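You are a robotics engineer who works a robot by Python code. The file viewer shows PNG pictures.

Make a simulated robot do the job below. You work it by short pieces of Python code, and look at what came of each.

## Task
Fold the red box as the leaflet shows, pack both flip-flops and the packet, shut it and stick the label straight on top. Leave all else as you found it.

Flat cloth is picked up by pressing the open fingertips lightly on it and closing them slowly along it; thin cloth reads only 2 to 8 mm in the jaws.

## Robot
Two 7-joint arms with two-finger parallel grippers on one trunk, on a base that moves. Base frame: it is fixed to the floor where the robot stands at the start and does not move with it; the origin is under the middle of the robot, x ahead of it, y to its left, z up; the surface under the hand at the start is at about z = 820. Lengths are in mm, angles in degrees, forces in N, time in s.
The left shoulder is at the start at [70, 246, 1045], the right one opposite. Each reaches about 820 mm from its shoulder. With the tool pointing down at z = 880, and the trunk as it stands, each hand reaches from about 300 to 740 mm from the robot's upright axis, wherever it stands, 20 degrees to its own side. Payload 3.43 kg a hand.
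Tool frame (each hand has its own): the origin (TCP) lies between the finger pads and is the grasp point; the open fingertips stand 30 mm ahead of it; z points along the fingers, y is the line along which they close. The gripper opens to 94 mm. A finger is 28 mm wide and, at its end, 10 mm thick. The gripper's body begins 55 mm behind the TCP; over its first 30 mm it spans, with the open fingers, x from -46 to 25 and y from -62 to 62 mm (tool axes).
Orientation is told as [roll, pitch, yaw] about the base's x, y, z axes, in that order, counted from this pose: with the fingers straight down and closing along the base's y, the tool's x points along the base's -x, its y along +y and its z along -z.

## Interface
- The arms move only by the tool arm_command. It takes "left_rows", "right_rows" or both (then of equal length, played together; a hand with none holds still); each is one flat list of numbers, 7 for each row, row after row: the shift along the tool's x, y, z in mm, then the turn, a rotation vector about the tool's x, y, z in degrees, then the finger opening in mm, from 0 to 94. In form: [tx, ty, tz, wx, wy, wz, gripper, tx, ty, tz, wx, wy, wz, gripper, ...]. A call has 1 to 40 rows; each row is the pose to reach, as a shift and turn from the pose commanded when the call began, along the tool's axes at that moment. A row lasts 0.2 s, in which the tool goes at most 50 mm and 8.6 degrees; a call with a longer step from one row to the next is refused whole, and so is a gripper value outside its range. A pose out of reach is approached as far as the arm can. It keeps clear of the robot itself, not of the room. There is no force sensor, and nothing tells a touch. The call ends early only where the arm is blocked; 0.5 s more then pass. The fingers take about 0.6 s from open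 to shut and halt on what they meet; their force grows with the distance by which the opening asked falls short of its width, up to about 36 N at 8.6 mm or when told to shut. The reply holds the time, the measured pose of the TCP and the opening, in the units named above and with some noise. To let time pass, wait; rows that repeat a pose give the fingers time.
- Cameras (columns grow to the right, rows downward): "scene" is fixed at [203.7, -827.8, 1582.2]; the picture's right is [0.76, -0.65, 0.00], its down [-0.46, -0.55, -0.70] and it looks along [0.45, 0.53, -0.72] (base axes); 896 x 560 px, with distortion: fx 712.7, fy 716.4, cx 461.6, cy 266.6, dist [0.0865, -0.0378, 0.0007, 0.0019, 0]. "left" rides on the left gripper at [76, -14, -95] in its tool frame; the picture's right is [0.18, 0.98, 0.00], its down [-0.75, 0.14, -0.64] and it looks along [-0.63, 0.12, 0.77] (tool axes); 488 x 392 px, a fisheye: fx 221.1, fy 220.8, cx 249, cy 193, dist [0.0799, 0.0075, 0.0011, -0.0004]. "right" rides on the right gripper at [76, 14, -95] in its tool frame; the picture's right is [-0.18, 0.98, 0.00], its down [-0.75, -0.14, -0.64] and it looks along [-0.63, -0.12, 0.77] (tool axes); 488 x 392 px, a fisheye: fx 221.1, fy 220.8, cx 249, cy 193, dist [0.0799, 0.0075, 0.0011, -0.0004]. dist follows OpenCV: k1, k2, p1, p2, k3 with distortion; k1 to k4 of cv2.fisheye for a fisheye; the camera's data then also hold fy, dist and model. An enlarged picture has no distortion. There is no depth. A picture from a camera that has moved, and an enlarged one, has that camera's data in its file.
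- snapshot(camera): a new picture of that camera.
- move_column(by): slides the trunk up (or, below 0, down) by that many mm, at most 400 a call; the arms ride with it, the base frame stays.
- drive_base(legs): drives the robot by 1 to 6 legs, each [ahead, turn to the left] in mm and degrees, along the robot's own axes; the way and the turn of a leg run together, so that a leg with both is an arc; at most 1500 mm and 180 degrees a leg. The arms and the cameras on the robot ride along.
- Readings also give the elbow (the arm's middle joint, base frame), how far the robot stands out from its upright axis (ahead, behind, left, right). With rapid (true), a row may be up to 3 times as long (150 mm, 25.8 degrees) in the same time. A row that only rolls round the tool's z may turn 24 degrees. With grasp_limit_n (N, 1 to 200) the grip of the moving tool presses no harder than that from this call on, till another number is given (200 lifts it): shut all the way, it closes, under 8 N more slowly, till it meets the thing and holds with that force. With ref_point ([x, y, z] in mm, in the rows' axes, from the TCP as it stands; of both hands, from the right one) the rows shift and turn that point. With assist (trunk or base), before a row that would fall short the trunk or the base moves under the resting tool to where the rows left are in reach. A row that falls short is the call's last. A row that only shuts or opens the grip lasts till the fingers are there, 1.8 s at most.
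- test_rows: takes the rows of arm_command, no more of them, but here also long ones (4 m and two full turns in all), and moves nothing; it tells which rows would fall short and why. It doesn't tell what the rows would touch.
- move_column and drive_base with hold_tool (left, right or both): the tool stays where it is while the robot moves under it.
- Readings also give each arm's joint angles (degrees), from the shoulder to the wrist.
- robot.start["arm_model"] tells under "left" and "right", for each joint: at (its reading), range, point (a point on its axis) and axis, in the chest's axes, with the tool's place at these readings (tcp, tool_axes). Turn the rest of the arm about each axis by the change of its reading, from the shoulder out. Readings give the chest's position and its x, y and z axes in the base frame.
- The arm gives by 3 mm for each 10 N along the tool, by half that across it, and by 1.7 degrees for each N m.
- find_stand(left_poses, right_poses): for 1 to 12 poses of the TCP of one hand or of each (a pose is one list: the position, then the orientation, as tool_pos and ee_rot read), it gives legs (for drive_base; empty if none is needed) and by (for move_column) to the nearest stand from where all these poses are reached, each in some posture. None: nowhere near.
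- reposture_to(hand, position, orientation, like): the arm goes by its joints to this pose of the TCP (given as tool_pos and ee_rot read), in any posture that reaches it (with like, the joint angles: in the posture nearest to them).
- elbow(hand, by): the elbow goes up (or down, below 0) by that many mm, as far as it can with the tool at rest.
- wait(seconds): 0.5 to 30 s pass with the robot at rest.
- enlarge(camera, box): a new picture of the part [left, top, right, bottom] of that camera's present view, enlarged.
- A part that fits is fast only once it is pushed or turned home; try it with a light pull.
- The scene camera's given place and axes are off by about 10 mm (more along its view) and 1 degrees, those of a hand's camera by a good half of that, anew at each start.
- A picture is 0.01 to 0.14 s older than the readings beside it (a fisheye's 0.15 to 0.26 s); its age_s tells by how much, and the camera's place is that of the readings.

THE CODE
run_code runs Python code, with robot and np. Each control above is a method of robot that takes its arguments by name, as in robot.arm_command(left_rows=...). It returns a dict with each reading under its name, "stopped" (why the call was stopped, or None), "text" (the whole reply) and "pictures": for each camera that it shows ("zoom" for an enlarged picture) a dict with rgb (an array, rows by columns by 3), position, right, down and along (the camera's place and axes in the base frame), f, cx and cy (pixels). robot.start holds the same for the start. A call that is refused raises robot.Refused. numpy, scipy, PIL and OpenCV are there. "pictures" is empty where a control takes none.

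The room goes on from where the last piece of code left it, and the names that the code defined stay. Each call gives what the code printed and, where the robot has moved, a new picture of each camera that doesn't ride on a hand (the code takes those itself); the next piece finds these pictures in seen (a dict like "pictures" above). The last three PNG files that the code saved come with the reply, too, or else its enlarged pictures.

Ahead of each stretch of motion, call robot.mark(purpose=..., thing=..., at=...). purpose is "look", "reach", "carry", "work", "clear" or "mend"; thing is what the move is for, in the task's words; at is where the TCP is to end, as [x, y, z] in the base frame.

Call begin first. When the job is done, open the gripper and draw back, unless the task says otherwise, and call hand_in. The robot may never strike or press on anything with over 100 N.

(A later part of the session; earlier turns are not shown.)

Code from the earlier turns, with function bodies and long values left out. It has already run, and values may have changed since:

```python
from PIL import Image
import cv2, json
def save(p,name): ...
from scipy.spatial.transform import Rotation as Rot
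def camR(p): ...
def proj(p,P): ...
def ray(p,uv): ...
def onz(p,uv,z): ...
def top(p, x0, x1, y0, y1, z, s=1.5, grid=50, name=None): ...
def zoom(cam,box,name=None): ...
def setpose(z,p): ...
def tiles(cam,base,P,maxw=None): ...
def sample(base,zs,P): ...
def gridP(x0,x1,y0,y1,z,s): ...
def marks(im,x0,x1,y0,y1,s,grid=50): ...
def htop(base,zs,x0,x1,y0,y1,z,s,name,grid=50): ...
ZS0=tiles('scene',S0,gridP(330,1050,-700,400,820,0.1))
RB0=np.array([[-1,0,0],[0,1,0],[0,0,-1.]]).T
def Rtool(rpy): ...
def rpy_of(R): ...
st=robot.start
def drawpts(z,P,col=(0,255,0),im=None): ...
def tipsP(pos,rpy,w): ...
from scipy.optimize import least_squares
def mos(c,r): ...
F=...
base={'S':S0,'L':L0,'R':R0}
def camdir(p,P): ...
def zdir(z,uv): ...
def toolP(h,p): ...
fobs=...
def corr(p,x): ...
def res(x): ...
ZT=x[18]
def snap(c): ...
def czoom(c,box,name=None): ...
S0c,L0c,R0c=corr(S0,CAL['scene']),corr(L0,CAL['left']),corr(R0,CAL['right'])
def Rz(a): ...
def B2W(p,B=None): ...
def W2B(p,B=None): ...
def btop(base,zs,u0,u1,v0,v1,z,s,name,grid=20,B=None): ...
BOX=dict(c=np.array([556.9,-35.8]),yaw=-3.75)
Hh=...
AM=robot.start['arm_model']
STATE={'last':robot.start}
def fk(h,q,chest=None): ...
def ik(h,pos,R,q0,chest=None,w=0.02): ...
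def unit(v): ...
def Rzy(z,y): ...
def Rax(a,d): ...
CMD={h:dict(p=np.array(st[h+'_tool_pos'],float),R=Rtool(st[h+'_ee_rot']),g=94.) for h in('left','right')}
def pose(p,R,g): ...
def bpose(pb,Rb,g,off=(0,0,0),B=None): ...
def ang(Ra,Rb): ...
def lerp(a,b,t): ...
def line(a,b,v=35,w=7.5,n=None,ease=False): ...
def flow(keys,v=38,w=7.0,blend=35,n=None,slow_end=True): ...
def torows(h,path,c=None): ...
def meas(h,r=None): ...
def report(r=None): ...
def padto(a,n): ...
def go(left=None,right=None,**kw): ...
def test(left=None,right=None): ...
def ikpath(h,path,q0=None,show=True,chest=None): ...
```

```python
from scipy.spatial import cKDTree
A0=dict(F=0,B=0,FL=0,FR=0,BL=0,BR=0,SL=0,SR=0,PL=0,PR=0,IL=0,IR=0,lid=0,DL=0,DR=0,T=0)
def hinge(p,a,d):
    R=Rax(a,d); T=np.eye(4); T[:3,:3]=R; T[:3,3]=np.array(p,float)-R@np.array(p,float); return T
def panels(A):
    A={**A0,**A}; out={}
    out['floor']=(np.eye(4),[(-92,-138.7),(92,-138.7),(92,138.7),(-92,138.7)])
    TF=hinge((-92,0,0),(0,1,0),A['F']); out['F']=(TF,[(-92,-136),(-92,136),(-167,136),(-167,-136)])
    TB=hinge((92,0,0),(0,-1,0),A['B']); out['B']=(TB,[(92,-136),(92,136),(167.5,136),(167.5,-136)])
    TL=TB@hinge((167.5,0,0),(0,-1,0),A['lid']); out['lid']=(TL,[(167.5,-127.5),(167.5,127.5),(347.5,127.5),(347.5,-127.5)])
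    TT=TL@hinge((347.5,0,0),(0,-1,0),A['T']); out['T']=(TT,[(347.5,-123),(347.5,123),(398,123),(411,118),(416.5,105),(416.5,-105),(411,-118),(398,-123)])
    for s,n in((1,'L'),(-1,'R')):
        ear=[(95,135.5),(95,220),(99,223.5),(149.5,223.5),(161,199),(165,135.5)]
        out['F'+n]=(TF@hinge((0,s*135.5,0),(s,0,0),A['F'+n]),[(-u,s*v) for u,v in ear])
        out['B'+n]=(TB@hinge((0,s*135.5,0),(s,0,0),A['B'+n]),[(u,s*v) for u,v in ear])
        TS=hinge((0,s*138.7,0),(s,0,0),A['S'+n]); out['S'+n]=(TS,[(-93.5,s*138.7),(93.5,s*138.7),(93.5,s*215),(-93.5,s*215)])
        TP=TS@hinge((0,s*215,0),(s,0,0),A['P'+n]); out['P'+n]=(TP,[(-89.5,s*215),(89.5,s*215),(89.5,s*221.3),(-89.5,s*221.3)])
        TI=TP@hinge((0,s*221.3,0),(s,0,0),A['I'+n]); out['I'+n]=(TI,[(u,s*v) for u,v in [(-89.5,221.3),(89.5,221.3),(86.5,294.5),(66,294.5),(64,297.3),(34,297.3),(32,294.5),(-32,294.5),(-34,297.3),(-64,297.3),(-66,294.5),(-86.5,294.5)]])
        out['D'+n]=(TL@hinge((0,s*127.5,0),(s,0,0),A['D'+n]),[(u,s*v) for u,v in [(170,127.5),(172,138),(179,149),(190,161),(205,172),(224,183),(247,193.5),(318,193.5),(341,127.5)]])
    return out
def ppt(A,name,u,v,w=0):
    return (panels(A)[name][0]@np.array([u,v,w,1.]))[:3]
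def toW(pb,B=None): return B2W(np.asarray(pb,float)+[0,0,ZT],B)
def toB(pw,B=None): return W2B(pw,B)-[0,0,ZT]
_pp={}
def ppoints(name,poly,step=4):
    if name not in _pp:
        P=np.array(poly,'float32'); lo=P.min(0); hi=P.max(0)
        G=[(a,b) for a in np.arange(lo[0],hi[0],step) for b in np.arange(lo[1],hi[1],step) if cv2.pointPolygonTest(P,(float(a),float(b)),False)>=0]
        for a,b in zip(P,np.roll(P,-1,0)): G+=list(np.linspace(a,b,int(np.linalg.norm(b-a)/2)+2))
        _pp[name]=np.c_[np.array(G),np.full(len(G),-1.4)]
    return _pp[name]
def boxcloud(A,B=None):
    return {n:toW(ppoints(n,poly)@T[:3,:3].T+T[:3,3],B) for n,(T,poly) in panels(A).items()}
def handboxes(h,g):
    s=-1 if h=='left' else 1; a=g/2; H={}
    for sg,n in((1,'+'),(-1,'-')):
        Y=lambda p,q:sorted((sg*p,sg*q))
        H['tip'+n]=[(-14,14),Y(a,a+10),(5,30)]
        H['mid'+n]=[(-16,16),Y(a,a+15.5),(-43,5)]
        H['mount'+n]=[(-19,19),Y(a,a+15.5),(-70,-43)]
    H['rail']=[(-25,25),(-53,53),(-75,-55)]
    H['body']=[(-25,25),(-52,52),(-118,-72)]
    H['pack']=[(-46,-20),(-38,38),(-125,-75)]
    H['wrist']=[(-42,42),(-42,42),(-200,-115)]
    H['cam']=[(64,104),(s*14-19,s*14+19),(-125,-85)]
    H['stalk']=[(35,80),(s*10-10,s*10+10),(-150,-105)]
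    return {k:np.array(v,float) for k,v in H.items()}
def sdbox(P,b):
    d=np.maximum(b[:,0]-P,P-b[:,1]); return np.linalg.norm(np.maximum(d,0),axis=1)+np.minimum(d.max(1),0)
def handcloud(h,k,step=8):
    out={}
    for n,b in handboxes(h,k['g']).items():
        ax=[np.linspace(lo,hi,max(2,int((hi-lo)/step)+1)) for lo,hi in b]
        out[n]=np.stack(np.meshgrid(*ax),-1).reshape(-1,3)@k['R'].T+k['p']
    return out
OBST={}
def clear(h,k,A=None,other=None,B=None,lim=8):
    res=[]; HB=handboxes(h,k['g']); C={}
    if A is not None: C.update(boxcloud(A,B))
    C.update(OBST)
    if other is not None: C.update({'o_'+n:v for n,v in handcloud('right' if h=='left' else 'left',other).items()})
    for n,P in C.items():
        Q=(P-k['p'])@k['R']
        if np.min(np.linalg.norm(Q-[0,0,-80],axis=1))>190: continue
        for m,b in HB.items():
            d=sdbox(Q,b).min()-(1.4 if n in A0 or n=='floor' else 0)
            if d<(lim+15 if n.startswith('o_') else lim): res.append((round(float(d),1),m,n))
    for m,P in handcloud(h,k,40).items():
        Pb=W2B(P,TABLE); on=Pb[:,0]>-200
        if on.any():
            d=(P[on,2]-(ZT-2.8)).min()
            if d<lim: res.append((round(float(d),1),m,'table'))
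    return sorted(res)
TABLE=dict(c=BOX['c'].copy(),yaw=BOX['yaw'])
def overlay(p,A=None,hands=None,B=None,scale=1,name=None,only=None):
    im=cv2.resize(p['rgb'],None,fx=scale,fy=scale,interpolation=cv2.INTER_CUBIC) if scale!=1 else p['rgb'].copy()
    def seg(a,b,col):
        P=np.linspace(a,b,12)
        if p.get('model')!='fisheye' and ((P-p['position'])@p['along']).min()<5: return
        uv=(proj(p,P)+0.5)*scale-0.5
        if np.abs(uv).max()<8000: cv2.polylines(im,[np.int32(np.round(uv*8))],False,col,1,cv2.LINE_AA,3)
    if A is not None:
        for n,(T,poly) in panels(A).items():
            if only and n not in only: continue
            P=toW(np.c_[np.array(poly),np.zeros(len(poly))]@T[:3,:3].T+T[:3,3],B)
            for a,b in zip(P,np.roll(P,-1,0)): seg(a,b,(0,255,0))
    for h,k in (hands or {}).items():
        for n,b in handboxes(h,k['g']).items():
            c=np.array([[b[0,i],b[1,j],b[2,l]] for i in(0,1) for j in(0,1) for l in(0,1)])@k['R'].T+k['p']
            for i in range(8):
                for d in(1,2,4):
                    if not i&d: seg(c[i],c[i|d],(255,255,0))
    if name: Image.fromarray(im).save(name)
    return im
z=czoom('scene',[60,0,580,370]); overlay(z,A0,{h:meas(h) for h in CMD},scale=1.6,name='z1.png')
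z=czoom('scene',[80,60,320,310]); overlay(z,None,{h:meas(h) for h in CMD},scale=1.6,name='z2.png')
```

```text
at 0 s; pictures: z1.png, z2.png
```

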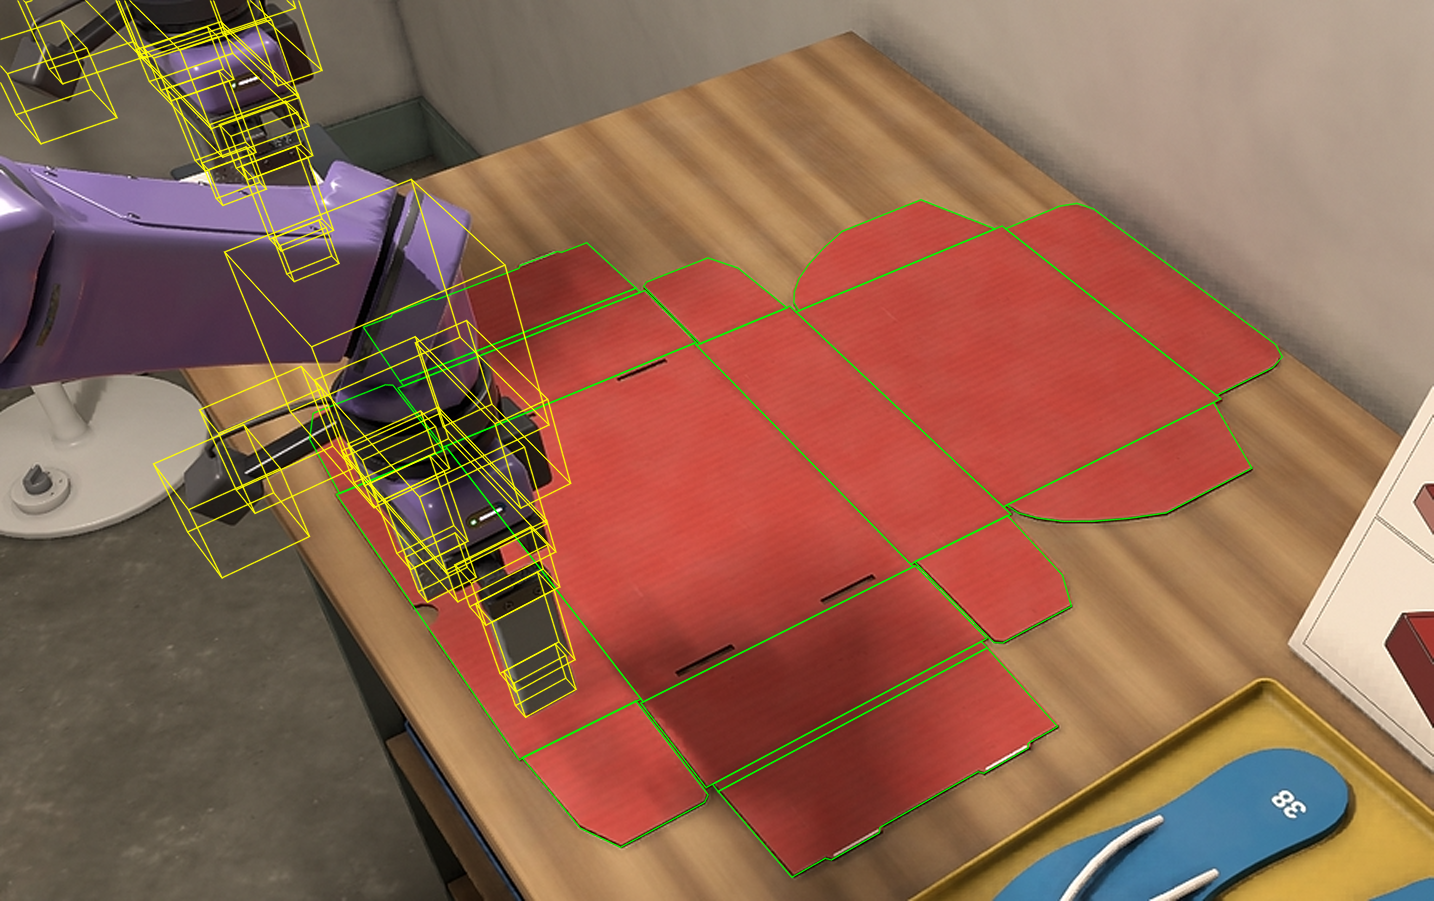

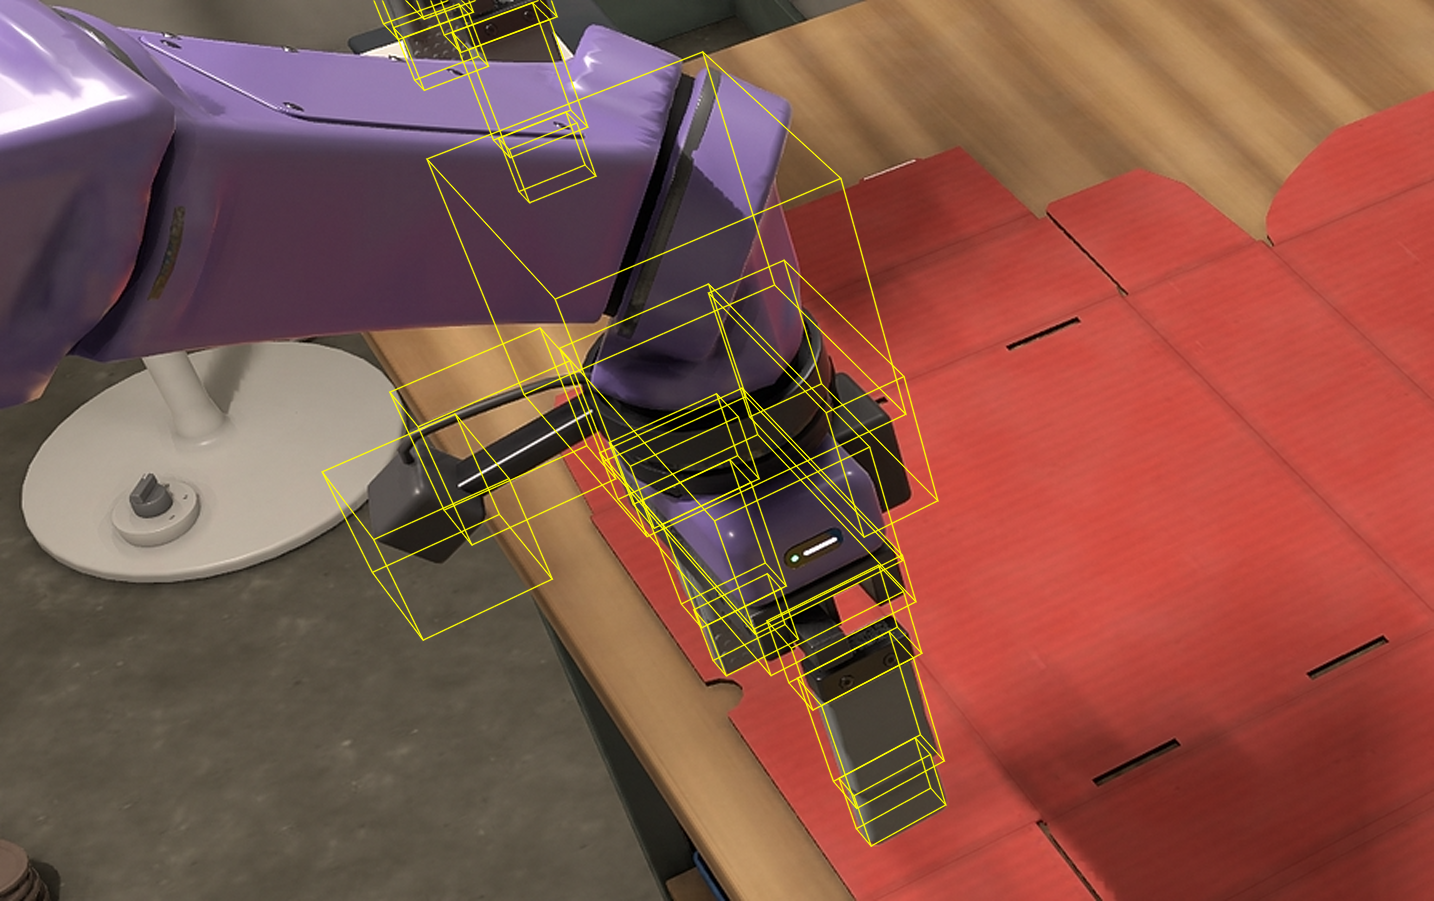

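```python
def boxobst(lo,hi,step=8):
    ax=[np.linspace(a,b,max(2,int((b-a)/step)+1)) for a,b in zip(lo,hi)]; return np.stack(np.meshgrid(*ax),-1).reshape(-1,3)
OBST['disp']=boxobst((425,295,817),(555,420,895)); OBST['label']=boxobst((398,318,888),(430,396,892))
OBST['trayrim']=boxobst((345,-390,817),(735,-376,838))
B1=dict(c=BOX['c']+(Rz(BOX['yaw'])@[-62,-5,0])[:2],yaw=BOX['yaw'])
def earpinch(phi,eps,beta,s=1,flip=1,r=62,b=38,g=0,B=None,wall='B'):
    n=wall+('L' if s>0 else 'R'); A={wall:phi,n:eps}; T=panels(A)[n][0]; su=1 if wall=='B' else -1
    a=T[:3,:3]@[0,s,0]; bb=T[:3,:3]@[su,0,0]; nn=T[:3,:3]@[0,0,1]
    z=-(np.cos(np.radians(beta))*a+np.sin(np.radians(beta))*bb)
    p=ppt(A,n,su*(92+b),s*(135.5+r),-1.4)
    return bpose(p,Rzy(z,flip*nn),g,off=(0,0,18),B=B),A
def ikbest(h,k,chest=None,n=12,seed=0):
    rng=np.random.default_rng(seed); lo,hi=np.array(AM[h]['range']).T; out=[]
    for i in range(n):
        q0=np.array(STATE['last'][h+'_joint angles']) if i==0 else rng.uniform(lo,hi)*0.8
        q,e1,e2=ik(h,k['p'],k['R'],q0,chest,w=0.003)
        if e1<1 and e2<1: out.append(q)
    return out
for cz in (1045,1180):
  for flip in (-1,):
    for beta in (15,30,45):
        print('cz',cz,'beta',beta)
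        q=np.array(st['left_joint angles'])
        for phi,eps in [(0,60),(30,50),(60,30),(90,0),(120,0)]:
            k,A=earpinch(phi,eps,beta,flip=flip,B=B1)
            q,e1,e2=ik('left',k['p'],k['R'],q,chest=[0,0,cz])
            print('  ',phi,eps,'x',k['R'][:,0],'z',k['R'][:,2],np.round(q).astype(int),round(e1),round(e2),[c for c in clear('left',k,A,B=B1,lim=5) if not(c[2]=='BL' and c[1][:3] in('tip','mid'))][:3])
```

```text
cz 1045 beta 15
   0 60 x [-0.96  0.19  0.22] z [-0.29 -0.47 -0.84] [  98    3   36   17   35 -121   41] 0 0 []
   30 50 x [-0.92  0.23 -0.31] z [ 0.1  -0.63 -0.77] [122  32  37  80   4 -56  -2] 0 0 []
   60 30 x [-0.58  0.26 -0.77] z [ 0.23 -0.85 -0.47] [106  53  55  89   5 -46 -50] 0 0 [(-7.3, 'stalk', 'disp'), (-3.2, 'wrist', 'disp'), (0.1, 'cam', 'disp')]
   90 0 x [ 0.02  0.26 -0.97] z [-0.06 -0.96 -0.26] [ 86  42  72  60  23 -87 -81] 0 0 [(-33.0, 'cam', 'table'), (-4.6, 'stalk', 'table'), (2.9, 'body', 'disp')]
   120 0 x [ 0.5   0.23 -0.84] z [ 0.07 -0.97 -0.22] [  82   52   78   75   15  -71 -116] 0 0 [(-44.0, 'cam', 'table'), (-30.7, 'wrist', 'disp'), (-12.9, 'stalk', 'table')]
cz 1045 beta 30
   0 60 x [-0.85  0.31  0.43] z [-0.53 -0.4  -0.75] [  94    1   38   11   42 -135   50] 25 8 []
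   30 50 x [-0.92  0.38 -0.1 ] z [-0.14 -0.55 -0.82] [  91    0   39    2   45 -135   29] 27 10 []
   60 30 x [-0.62  0.47 -0.62] z [ 0.08 -0.76 -0.65] [  85    7   44    2   55 -132  -11] 52 19 [(-5.0, 'cam', 'disp')]
   90 0 x [ 0.03  0.5  -0.87] z [-0.06 -0.86 -0.5 ] [  82    9   48    2   62 -135  -54] 32 11 [(2.2, 'cam', 'table')]
   120 0 x [ 0.46  0.47 -0.75] z [ 0.19 -0.88 -0.43] [  78   11   48    2   67 -131  -86] 62 22 [(-20.2, 'wrist', 'disp'), (-13.5, 'cam', 'table'), (-3.5, 'stalk', 'disp')]
cz 1045 beta 45
   0 60 x [-0.68  0.4   0.61] z [-0.73 -0.31 -0.61] [  93    0   40   11   50 -148   60] 50 16 []
   30 50 x [-0.85  0.51  0.12] z [-0.37 -0.43 -0.82] [  91   -2   38    2   49 -146   37] 5 2 []
   60 30 x [-0.62  0.65 -0.44] z [-0.09 -0.61 -0.79] [  89    3   38    2   51 -137   -3] 39 14 []
   90 0 x [ 0.05  0.71 -0.71] z [-0.05 -0.71 -0.71] [  86    6   39    2   55 -133  -51] 37 13 []
   120 0 x [ 0.4   0.68 -0.61] z [ 0.31 -0.73 -0.61] [  83    9   37    2   60 -125  -83] 77 28 [(-11.1, 'cam', 'disp'), (-9.9, 'stalk', 'disp'), (3.1, 'wrist', 'disp')]
cz 1180 beta 15
   0 60 x [-0.96  0.19  0.22] z [-0.29 -0.47 -0.84] [  83    0   25   11   37 -106   26] 6 2 []
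   30 50 x [-0.92  0.23 -0.31] z [ 0.1  -0.63 -0.77] [  76    3   30    2   46 -107    1] 41 15 []
   60 30 x [-0.58  0.26 -0.77] z [ 0.23 -0.85 -0.47] [  67   10   43    2   62 -110  -45] 45 16 [(-7.3, 'stalk', 'disp'), (-3.2, 'wrist', 'disp'), (0.1, 'cam', 'disp')]
   90 0 x [ 0.02  0.26 -0.97] z [-0.06 -0.96 -0.26] [  64   11   48    2   67 -120  -79] 4 1 [(-33.0, 'cam', 'table'), (-4.6, 'stalk', 'table'), (2.9, 'body', 'disp')]
   120 0 x [ 0.5   0.23 -0.84] z [ 0.07 -0.97 -0.22] [  61   12   51    2   71 -120 -110] 19 7 [(-44.0, 'cam', 'table'), (-30.7, 'wrist', 'disp'), (-12.9, 'stalk', 'table')]
cz 1180 beta 30
   0 60 x [-0.85  0.31  0.43] z [-0.53 -0.4  -0.75] [  83   -1   23   11   41 -115   31] 31 11 []
   30 50 x [-0.92  0.38 -0.1 ] z [-0.14 -0.55 -0.82] [  78    0   26    2   45 -114    9] 20 7 []
   60 30 x [-0.62  0.47 -0.62] z [ 0.08 -0.76 -0.65] [  72    7   34    2   56 -112  -34] 38 14 [(-5.0, 'cam', 'disp')]
   90 0 x [ 0.03  0.5  -0.87] z [-0.06 -0.86 -0.5 ] [  69    9   38    2   61 -116  -77] 15 6 [(2.2, 'cam', 'table')]
   120 0 x [ 0.46  0.47 -0.75] z [ 0.19 -0.88 -0.43] [  64   11   41    2   68 -113 -111] 40 15 [(-20.2, 'wrist', 'disp'), (-13.5, 'cam', 'table'), (-3.5, 'stalk', 'disp')]
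cz 1180 beta 45
   0 60 x [-0.68  0.4   0.61] z [-0.73 -0.31 -0.61] [  83   -2   22   11   46 -123   35] 55 20 []
   30 50 x [-0.85  0.51  0.12] z [-0.37 -0.43 -0.82] [  83    0   22   11   43 -116   11] 1 0 []
   60 30 x [-0.62  0.65 -0.44] z [-0.09 -0.61 -0.79] [  76    3   26    2   50 -116  -25] 29 11 []
   90 0 x [ 0.05  0.71 -0.71] z [-0.05 -0.71 -0.71] [  73    6   29    2   54 -112  -73] 24 9 []
   120 0 x [ 0.4   0.68 -0.61] z [ 0.31 -0.73 -0.61] [  68    9   32    2   62 -106 -107] 60 22 [(-11.1, 'cam', 'disp'), (-9.9, 'stalk', 'disp'), (3.1, 'wrist', 'disp')]
at 0 s; pictures: none, as the robot has not moved
```

```python
def ik(h,pos,R,q0,chest=None,w=0.02):
    lo,hi=np.array(AM[h]['range']).T; q=np.clip(np.array(q0,float),lo,hi)
    for it in range(300):
        p,Rq,pts,ax=fk(h,q,chest)
        e=np.r_[pos-p,Rot.from_matrix(R@Rq.T).as_rotvec()*200]
        if np.linalg.norm(e)<0.2: break
        J=np.vstack([np.cross(ax,p-pts).T,ax.T*200]); e2=e*min(1,25/np.linalg.norm(e))
        free=np.ones(7)
        for _ in range(3):
            Jf=J*free; dq=np.degrees(Jf.T@np.linalg.solve(Jf@Jf.T+np.eye(6)*100,e2))
            bad=((q+dq>hi)|(q+dq<lo))&(free>0)
            if not bad.any(): break
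            free[bad]=0
        q=np.clip(q+dq,lo,hi)
    return q,np.linalg.norm(e[:3]),np.degrees(np.linalg.norm(e[3:])/200)
DOWN=RB0.copy()
def Rb(yaw=0,tilt=0,tdir=(1,0,0)):
    """box-axes orientation: yaw about z, then fingers tilted toward tdir"""
    R=Rz(yaw)@DOWN
    return Rax(np.cross([0,0,-1],tdir),tilt)@R if tilt else R
sd=lambda a:np.sin(np.radians(a)); cd=lambda a:np.cos(np.radians(a))
def fwall(th,a,d=15,out=0,g=66,v=70,B=None):
    R=Rb(-90,a,(1,0,0))
    if th+a<=90:
        C=np.array([-92-75*cd(th)-2.8*sd(th),v,75*sd(th)-2.8*cd(th)]); E=C+d*R[:,2]
    else:
        r=75-d; E=np.array([-92-r*cd(th)-2.8*sd(th),v,r*sd(th)-2.8*cd(th)])
    return bpose(E-out*R[:,1],R,g,off=(0,-g/2,30),B=B)
def shift(k,d,B=None,g=None):
    B=B or BOX; return pose(k['p']+Rz(B['yaw'])@np.array(d,float),k['R'],k['g'] if g is None else g)
hold0=bpose((30,-68,-3),Rb(0),80,off=(0,0,30))
pR=flow([CMD['right'],shift(hold0,(0,0,35)),shift(hold0,(0,0,8))],v=35)+[shift(hold0,(0,0,3)),hold0]
Lpre=shift(fwall(0,28,d=19,out=4,B=B1),(-4,0,55))
pL=flow([CMD['left'],Lpre],n=max(len(pR),18))
print(len(pR),len(pL))
hold1=bpose((30,-68,-3),Rb(0),80,off=(0,0,30),B=B1)
sweep=[fwall(th,a,B=B1) for th,a in[(0,28),(20,28),(40,26),(60,20),(75,15),(90,8),(105,3),(120,0)]]
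test(left=pL+[fwall(0,28,d=19,out=4,B=B1)]+sweep,right=padto(pR,len(pL))+[hold1])
q=ikpath('left',pL+sweep,show=1); ikpath('right',pR+[hold1])
for k,th in zip(sweep,[0,20,40,60,75,90,105,120]): print(th,clear('left',k,{'F':th},other=hold1,B=B1))
for a,b in zip(pL,padto(pR,len(pL))): 
    c=clear('left',a,{},other=b)
    if c: print(c)
```

```text
10 18
every row is in reach
25 [135  11  47  99 -24 -72 -17] 0.0 0.0
10 [136   3  25  93 -11 -57  54] 0.2 0.0
0 [(-0.7, 'tip-', 'F'), (7.4, 'mid-', 'F')]
20 [(-0.4, 'tip-', 'F'), (7.7, 'mid-', 'F')]
40 [(-0.1, 'tip-', 'F')]
60 [(-0.0, 'tip-', 'F')]
75 [(-0.0, 'tip-', 'F')]
90 [(0.3, 'tip-', 'F')]
105 [(0.3, 'tip-', 'F')]
120 [(0.3, 'tip-', 'F')]
at 0 s; pictures: scene
```

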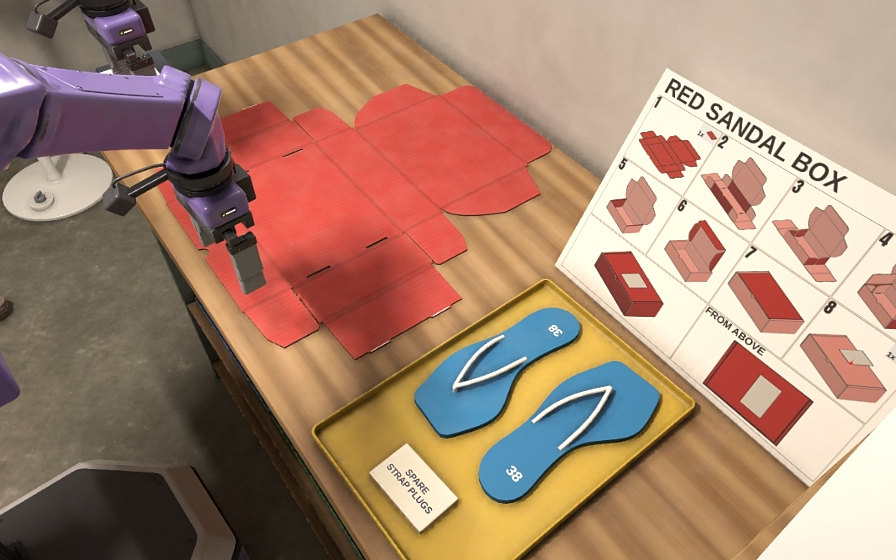

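```python
def mark(purpose,thing,k): robot.mark(purpose=purpose,thing=thing,at=[float(round(x,1)) for x in k['p']])
pR=flow([CMD['right'],shift(hold0,(0,0,35)),shift(hold0,(0,0,8))],n=15)+[shift(hold0,(0,0,4.5)),shift(hold0,(0,0,2)),hold0]
mark('reach','red box',hold0)
r=go(left=pL,right=pR)
print('tip z',meas('right')['p'][2]-30,'ZT',ZT)
def look(A=None,B=None,cams=('left','right'),name='h.png',scale=1.6,rot=True):
    ims=[]; P={}
    for c in cams:
        P[c]=snap(c); im=overlay(P[c],A,B=B,scale=scale)
        ims.append(im[::-1,::-1] if rot else im)
    Image.fromarray(np.hstack(ims)).save(name); return P
P1=look(A0)
```

```text
t 5.0 stopped: None chest [-0.9, -0.2, 1044.4]
  left pos [348.1  43.3 893.7] err(box axes) [-0.97  0.27 -1.14] rot err [ 0.1  -0.   -0.05] g 65.9 q [153  13  53 139 -72 -54  34]
  right pos [ 581.8 -105.7  852.5] err(box axes) [-0.58 -0.12  6.19] rot err [ 0.   -0.2   0.25] g 80.9 q [127   1  26  75  -7 -68  52]
tip z 822.5 ZT 819.3138102621327
at 5 s; pictures: scene, h.png
```

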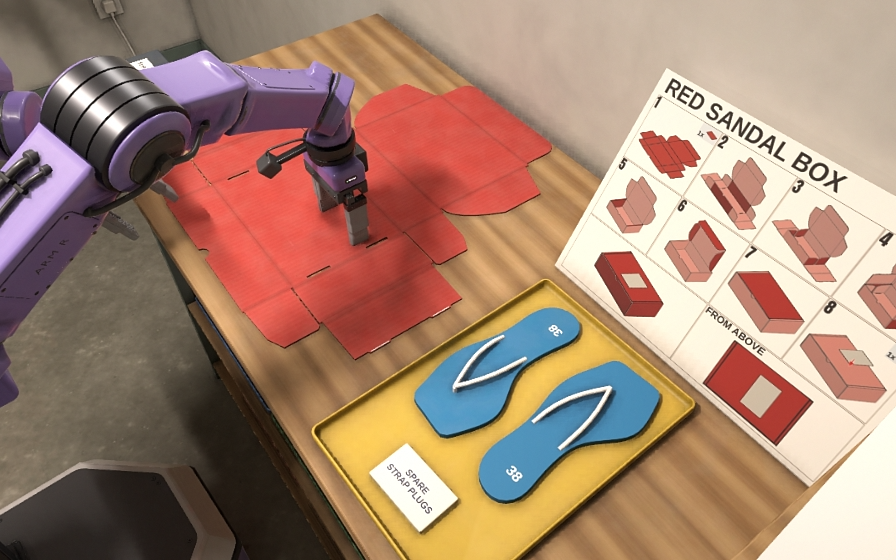

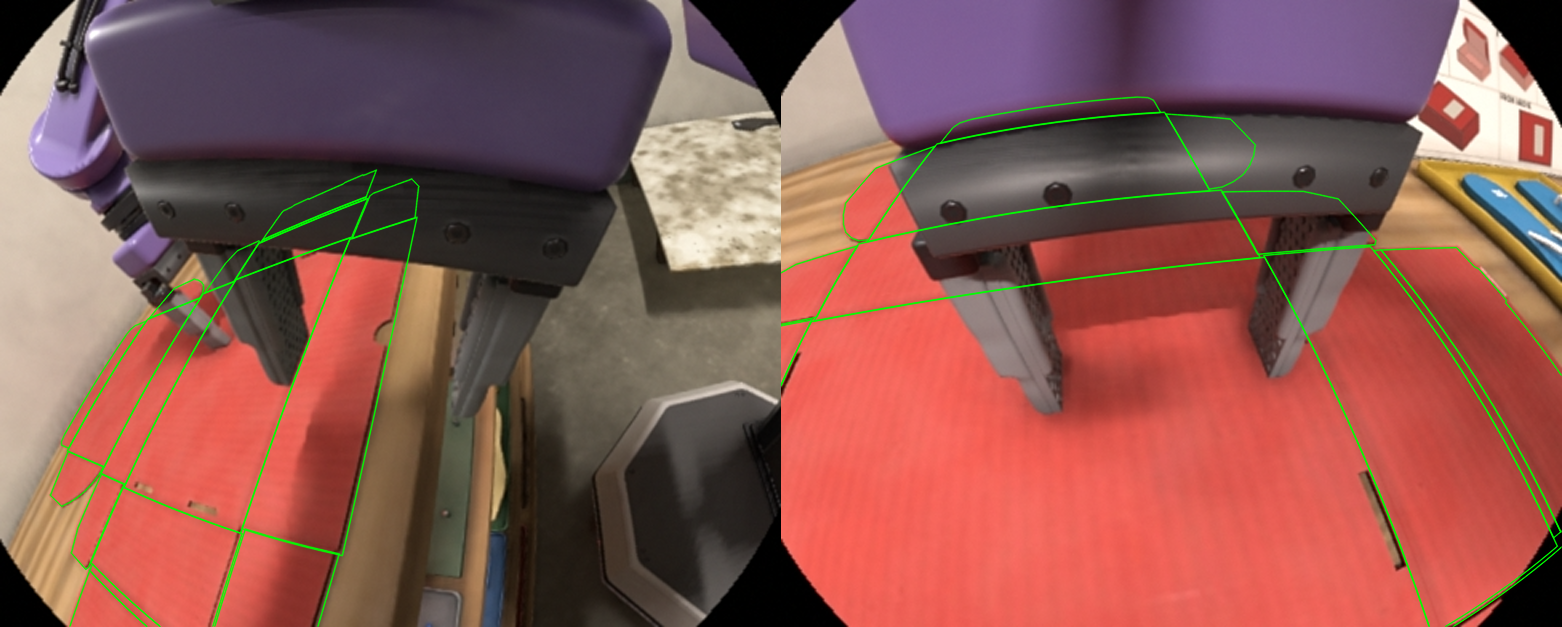

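```python
L1=robot.snapshot(camera='left')['pictures']['left']; R1=robot.snapshot(camera='right')['pictures']['right']
ZL1=tiles('left',L1,gridP(350,750,-100,300,820,0.1)); ZR1=tiles('right',R1,gridP(350,750,-350,200,820,0.1))
htop(L1,ZL1,350,750,-350,350,820,2,'t1.png'); htop(R1,ZR1,350,750,-350,350,820,2,'t2.png')
ST1=STATE['last']
```

```text
at 5 s; pictures: t1.png, t2.png
```

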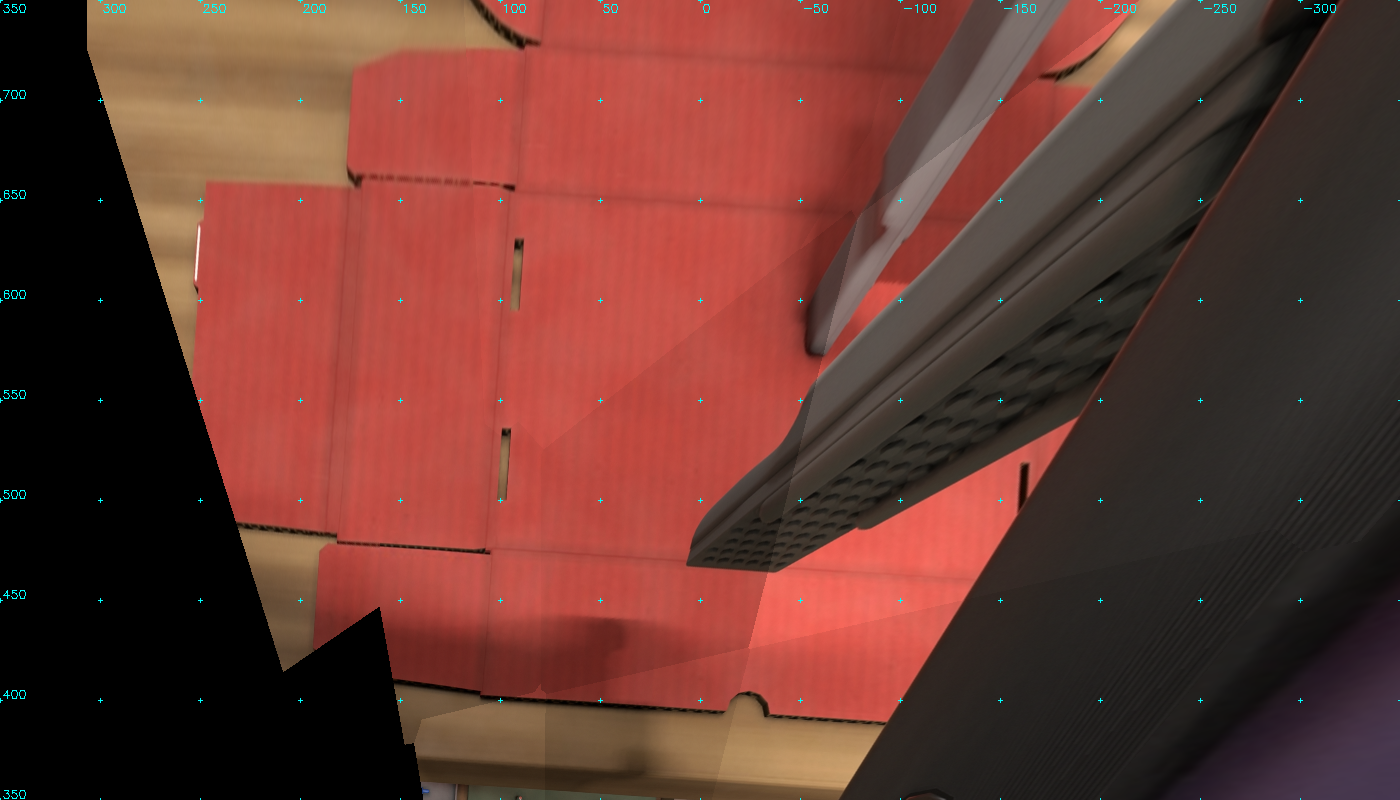

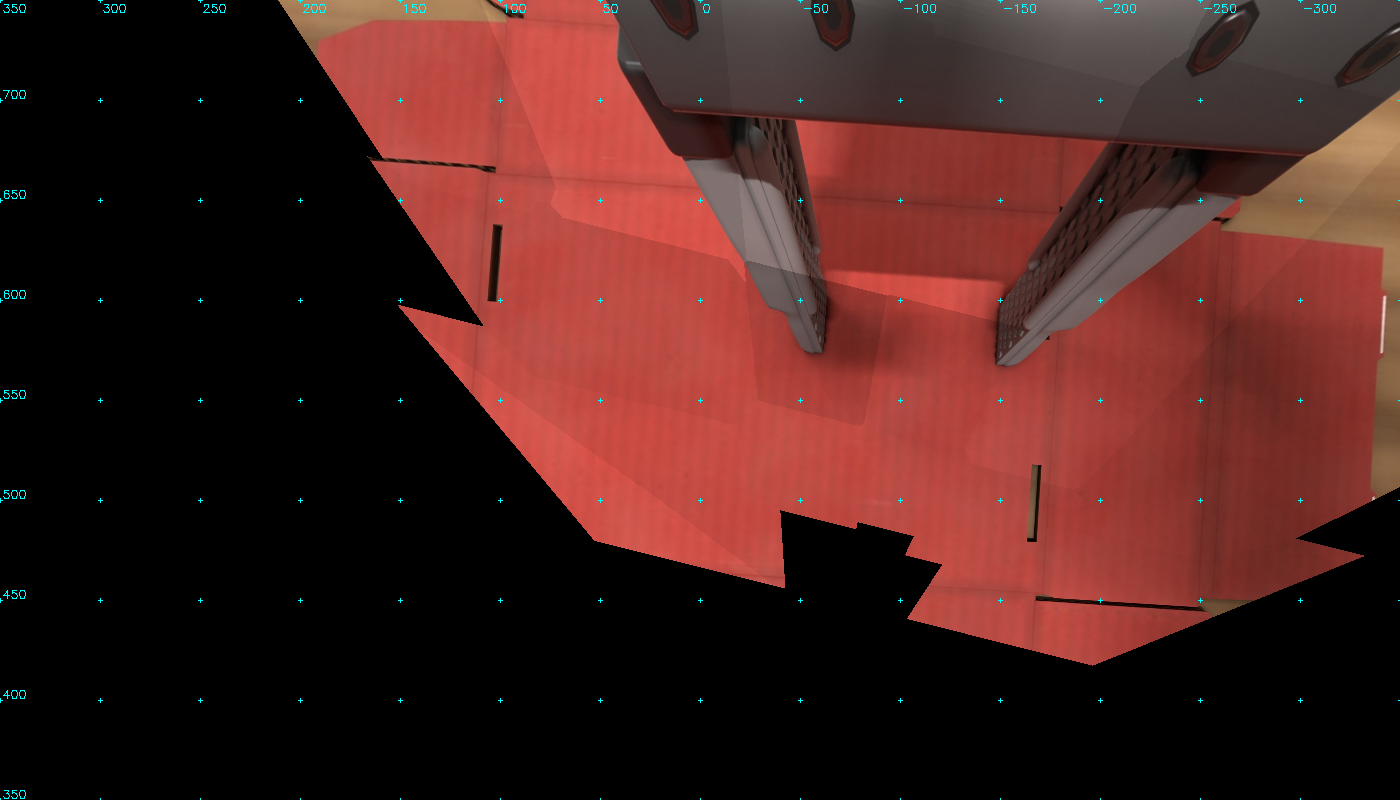

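```python
F['C'].update(L1=(517.5,274.8),R1=(495,263)); F['C2'].update(L1=(515.5,310.5),R1=(492.5,301)); F['D2'].update(L1=(506.5,428))
F['E'].update(L1=(206,182)); F['M'].update(L1=(347,172)); F['N'].update(L1=(337,541)); F['H'].update(L1=(481,694)); F['I'].update(L1=(724,711))
F['B2']=dict(S=(969,428.5),L=(1024,471),R=(1029.5,460),L1=(1025,463),R1=(1036.5,464.5)); F['B'].update(R1=(1034,503)); F['K'].update(R1=(1383,248))
base.update(L1=L1,R1=R1); names=list(F)
obs=[(c,i,camdir(base[c],mos(*uv))) for i,n in enumerate(names) for c,uv in F[n].items()]
VW=['L','R','L1','R1']
def res2(x,ztp):
    cal={'S':x[0:6],'L':x[6:12],'R':x[12:18]}
    cams0={c:corr(base[c],cal[c[0]]) for c in base}; cams=dict(cams0)
    for j,c in enumerate(VW): cams[c]=corr(cams0[c],x[21+6*j:27+6*j])
    zt,hw,zf=x[18:21]; P=x[45:].reshape(-1,2); out=[]
    for c,i,d in obs:
        Q=np.array([*P[i],zt]); dist=np.linalg.norm(Q-cams[c]['position']); out+=list((camdir(cams[c],Q)-d)*dist/0.4)
    for c,h,(sx,y),d in fobs:
        Q=toolP(h,(sx*hw,y,zf)); dist=np.linalg.norm(Q-cams0[c]['position']); out+=list((camdir(cams0[c],Q)-d)*dist/(1.2 if c=='S' else 0.4))
    out+=list(x[0:3]/[10,10,20])+list(x[3:6]/1)+list(x[6:9]/4)+list(x[9:12]/0.6)+list(x[12:15]/4)+list(x[15:18]/0.6)+[(zt-822.7)/ztp,(hw-13.5)/0.7,(zf-30)/2]
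    out+=list((x[21:45].reshape(4,6)/[.5,.5,.5,.1,.1,.1]).ravel())
    return np.array(out)
for ztp in (10,0.3):
    x0=np.r_[np.zeros(18),823,13.5,30,np.zeros(24),np.array([mos(*list(F[n].values())[-1])[:2] for n in names]).ravel()]
    sol=least_squares(res2,x0,args=(ztp,)); x=sol.x
    print(x[:18].reshape(3,6),x[18:21],'cost',sol.cost); print(x[21:45].reshape(4,6))
    PF=dict(zip(names,x[45:].reshape(-1,2))); print(PF['A'],PF['C'],PF['G'],PF['H'],PF['E'],PF['K'])
```

```text
[[ 0.32 -0.58  9.79  1.31  0.02 -0.04]
 [-2.38  5.93 -4.62 -0.27 -0.44  0.03]
 [-1.39 -0.14  1.25  0.17  0.1   0.29]] [823.44  13.56  27.4 ] cost 39.61261360686254
[[-1.07  0.31 -0.17 -0.    0.08  0.02]
 [ 0.27  0.4  -0.68 -0.01 -0.1  -0.02]
 [-0.46 -0.14 -0.32 -0.01  0.07  0.  ]
 [ 0.63 -0.61  0.69 -0.01  0.01 -0.04]]
[ 596.65 -171.3 ] [613.45  91.93] [ 382.19 -160.67] [399.13 109.12] [660.8  251.02] [ 623.52 -334.98]
[[ 0.26 -0.12 10.15  1.31  0.01 -0.05]
 [-2.41  5.53 -4.12 -0.27 -0.44  0.03]
 [-1.38 -0.54  1.79  0.17  0.11  0.29]] [822.75  13.55  28.01] cost 39.8024598945972
[[-1.07  0.33 -0.12  0.    0.08  0.02]
 [ 0.27  0.4  -0.66 -0.01 -0.1  -0.02]
 [-0.59 -0.17 -0.34 -0.01  0.09  0.01]
 [ 0.63 -0.59  0.73 -0.01  0.01 -0.04]]
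[ 596.75 -171.34] [613.58  91.91] [ 382.26 -160.68] [399.24 109.12] [660.96 251.02] [ 623.6  -335.04]
at 5 s; pictures: none, as the robot has not moved
```

```python
CAL={'scene':x[0:6].copy(),'left':x[6:12].copy(),'right':x[12:18].copy()}; ZT=823.0
mid=(PF['G']+PF['H'])/2; dv=unit(PF['H']-PF['G']); print('yaw front',-np.degrees(np.arctan2(dv[0],dv[1])),np.linalg.norm(PF['H']-PF['G']))
dv=PF['E']-PF['K']; print('yaw',-np.degrees(np.arctan2(dv[0],dv[1])),np.linalg.norm(dv))
dv=PF['C']-PF['A']; print('yaw',-np.degrees(np.arctan2(dv[0],dv[1])),np.linalg.norm(dv))
BOX=dict(c=np.array([556.5,-36.0]),yaw=-3.65)
for n in PF: print(n,W2B([*PF[n],0])[:2],end='; ')
TABLE=dict(c=BOX['c'].copy(),yaw=BOX['yaw'])
B1=dict(c=BOX['c']+(Rz(BOX['yaw'])@[-62,-5,0])[:2],yaw=BOX['yaw'])
h0=shift(CMD['right'],(0,0,3.2)); h1=shift(h0,(-62,-5,0))
pR=flow([CMD['right'],shift(h0,(-8,0,0)),h1],n=7)
mark('work','red box',h1)
r=go(right=pR)
z=czoom('scene',[60,40,580,400]); overlay(z,A0,B=B1,scale=1.6,name='z1.png')
P1=look(A0,B=B1)
```

```text
yaw front -3.6008808751177592 270.3313972644033
yaw -3.6476573432797728 587.246829155523
yaw -3.6574114357360177 263.7783140593897
A [  48.79 -132.5 ]; B [ -48.41 -132.33]; C [ 48.82 131.28]; C2 [ 30.59 131.28]; D2 [-30.21 131.52]; E [ 85.98 293.09]; F1 [-148.8  -222.61]; F2 [-160.22 -197.64]; G [-165.94 -135.52]; H [-166.18  134.81]; I [-165.97   10.73]; J1 [ 148.74 -223.3 ]; J2 [ 160.49 -199.26]; K [  86.   -294.16]; L1 [-148.52  221.75]; L2 [-160.4   196.73]; M [ 98.65 221.7 ]; N [-92.93 213.54]; O [  94.18 -214.84]; P [ -92.39 -214.17]; B2 [ -29.97 -132.22]; t 6.9 stopped: None chest [-0.3, 1.2, 1044.7]
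  left pos [349.7  41.6 895. ] err(box axes) [ 0.74 -1.32  0.16] rot err [-0.    0.   -0.05] g 65.9 q [152  13  53 139 -72 -54  34]
  right pos [ 522.2 -105.4  851.9] err(box axes) [1.92 1.38 2.39] rot err [-0.1  -0.2   0.15] g 80.9 q [137   3  25  93  -9 -58  53]
at 7 s; pictures: scene, z1.png, h.png
```

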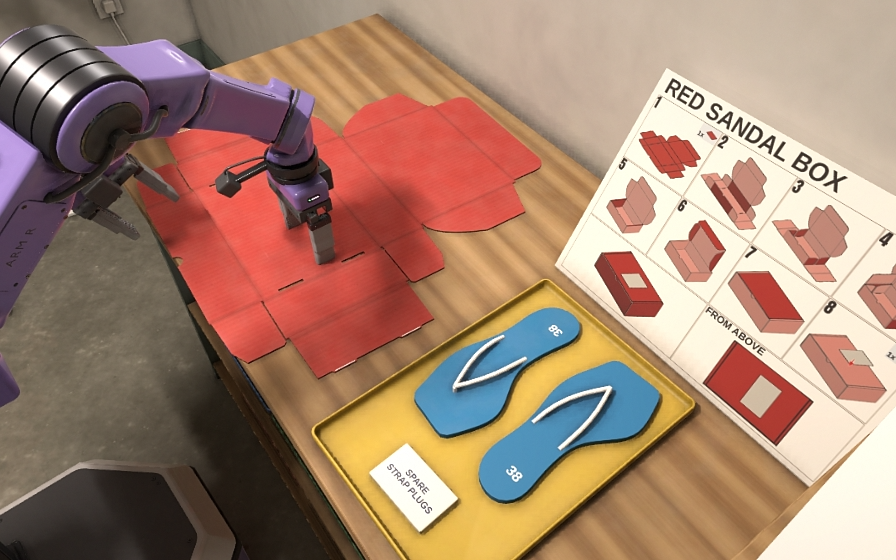

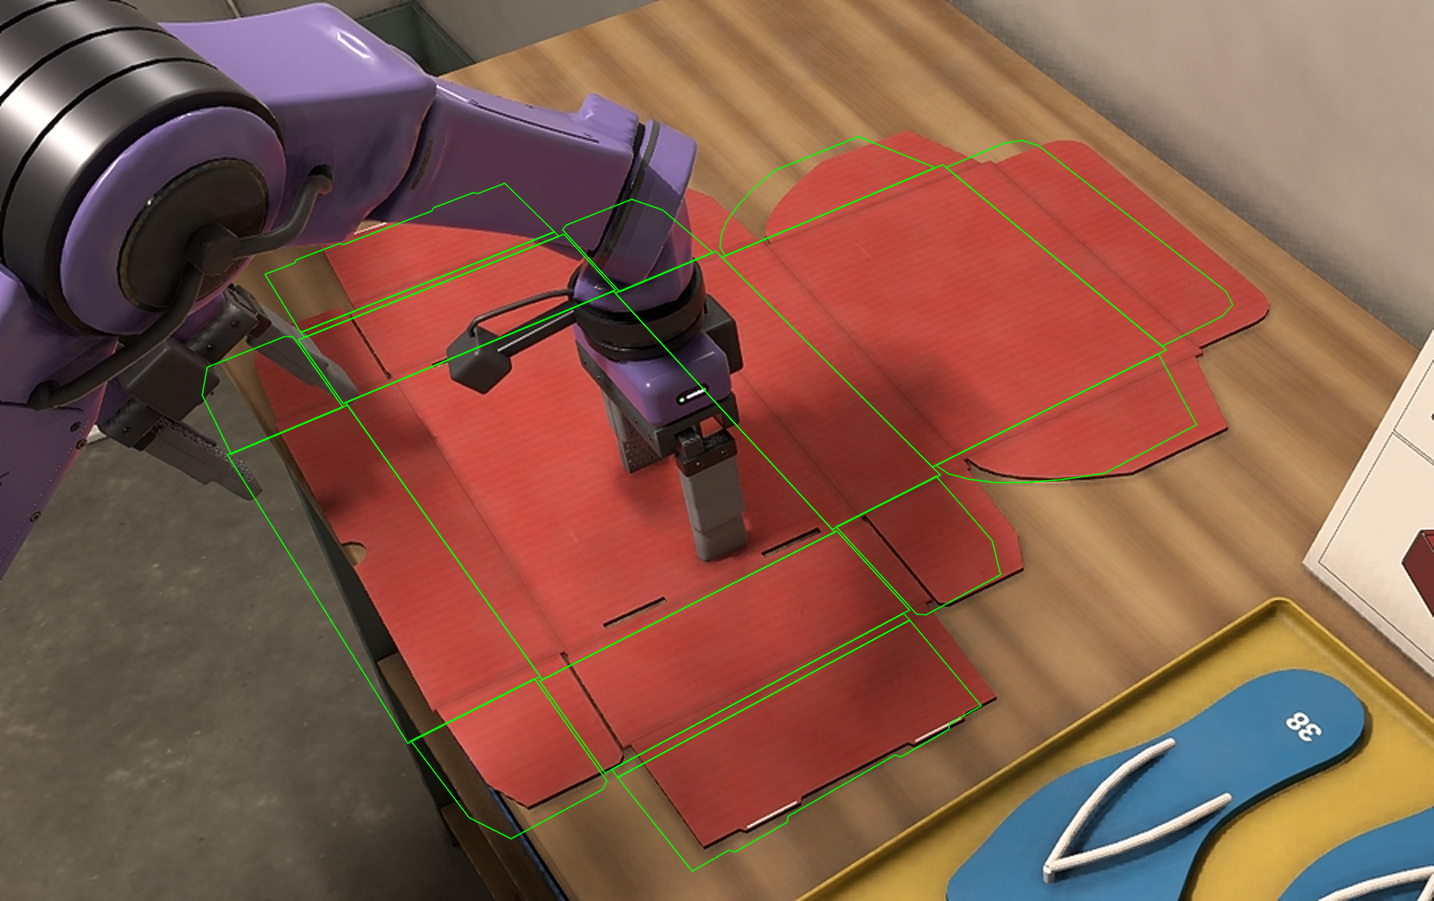

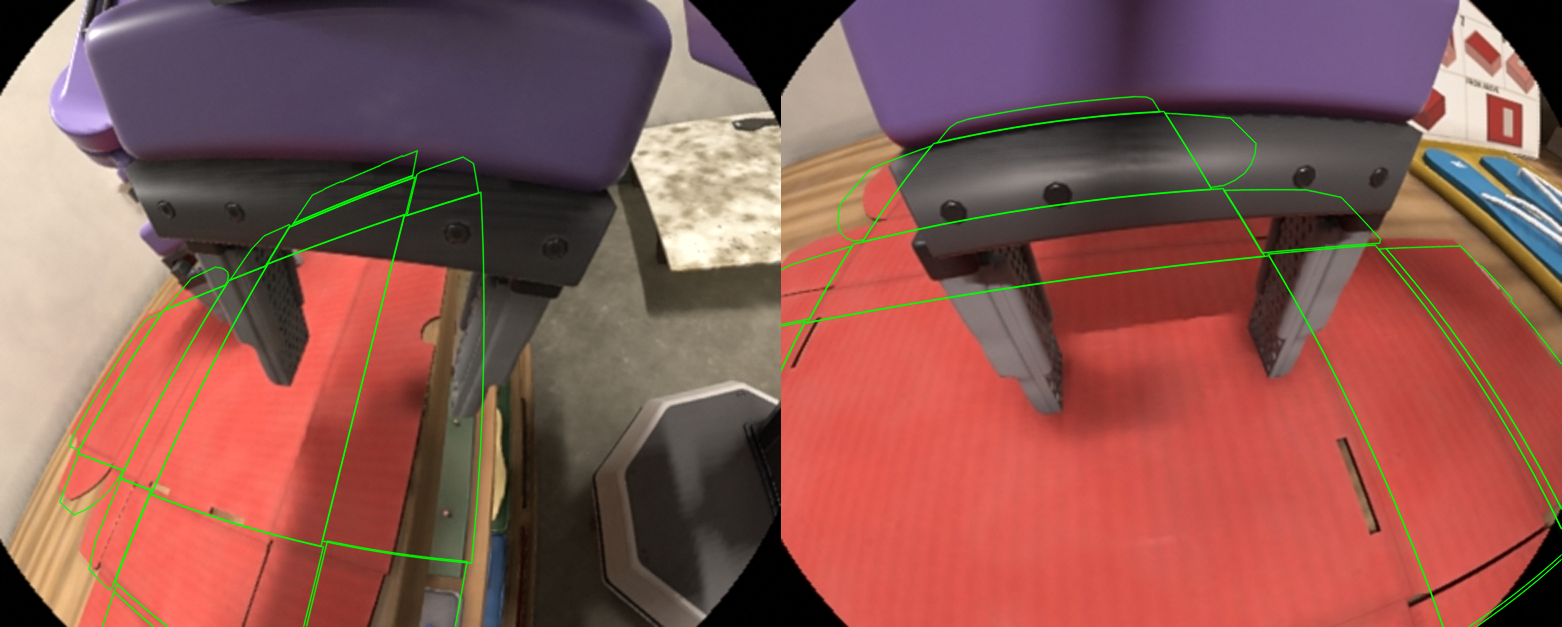

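```python
def fitbox(O,free,A=None,B=None):
    """O: (pic, scale, (col,row), panel, (u,v[,w]))"""
    A=dict({**A0,**(A or {})}); B=B or BOX
    def un(x):
        a=dict(A); b=dict(c=B['c'].copy(),yaw=B['yaw'])
        for n,val in zip(free,x):
            if n=='x': b['c'][0]=val
            elif n=='y': b['c'][1]=val
            elif n=='yaw': b['yaw']=val
            else: a[n]=val
        return a,b
    def f(x):
        a,b=un(x); out=[]
        for p,s,uv,pn,q in O:
            P=toW(ppt(a,pn,*q),b); d=ray(p,((uv[0]+.5)/s-.5,(uv[1]+.5)/s-.5)); w=P-p['position']
            out+=list(w-d*(w@d))
        return np.array(out)
    x0=[{'x':B['c'][0],'y':B['c'][1],'yaw':B['yaw']}.get(n,A.get(n)) for n in free]
    s=least_squares(f,x0); a,b=un(s.x)
    print(dict(zip(free,np.round(s.x,1))),'res',np.linalg.norm(s.fun.reshape(-1,3),axis=1)); return a,b
_,Bn=fitbox([(z,1.6,(706,845),'IR',(-86.5,-294.5)),(z,1.6,(996,697),'IR',(86.5,-294.5)),(z,1.6,(1226,428),'DR',(318,-193.5)),(z,1.6,(437,711),'F',(-166.5,-136)),(z,1.6,(906,131),'DL',(318,193.5)),(z,1.6,(389,376),'floor',(-93.5,136))],['x','y','yaw'])
print(Bn,Bn['c']-BOX['c'], W2B(B2W([[-167,136,0],[-167,70,0],[-167,-136,0]],Bn),TABLE))
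Sx=snap('scene'); ZSx=tiles('scene',Sx,gridP(300,500,-350,300,820,0.1))
btop(Sx,ZSx,-260,-100,-320,260,820,2.4,'t1.png',B=TABLE)
```

```text
{'x': np.float64(519.8), 'y': np.float64(-35.3), 'yaw': np.float64(-6.5)} res [2.1  1.02 2.43 1.92 2.37 1.35]
{'c': array([519.79, -35.31]), 'yaw': np.float64(-6.464504260692603)} [-36.71   0.69] [[-196.8   142.39    0.  ]
 [-200.04   76.47    0.  ]
 [-210.16 -129.28    0.  ]]
at 7 s; pictures: t1.png
```

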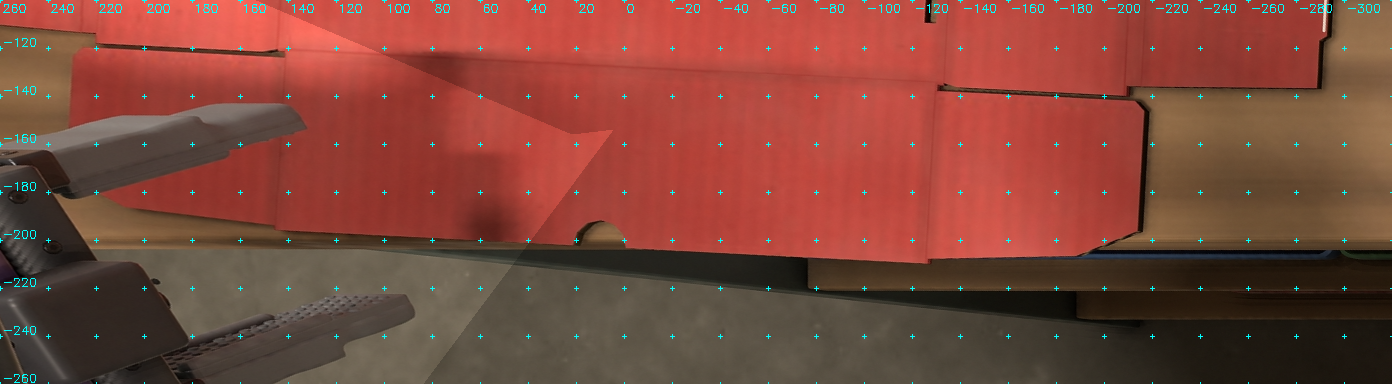

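```python
for i in range(4):
    r=robot.snapshot(camera='right'); print({k:v for k,v in r.items() if k in('time_s','right_tool_pos','left_tool_pos','right_ee_rot','chest position','robot x, y, heading')}, r['pictures']['right']['position'])
print(r['text'])
print(CMD['right']['p'],CMD['left']['p'])
czoom('right',[140,110,370,260],'z1.png')
czoom('scene',[280,200,370,280],'z2.png')
```

```text
{} [447.  -86.  946.6]
{} [447.  -86.  946.6]
{} [447.  -86.  946.6]
{} [447.  -86.  946.6]
taken
[ 520.2  -106.66  849.51] [349.05  42.96 894.84]
at 7 s; pictures: z1.png, z2.png
```

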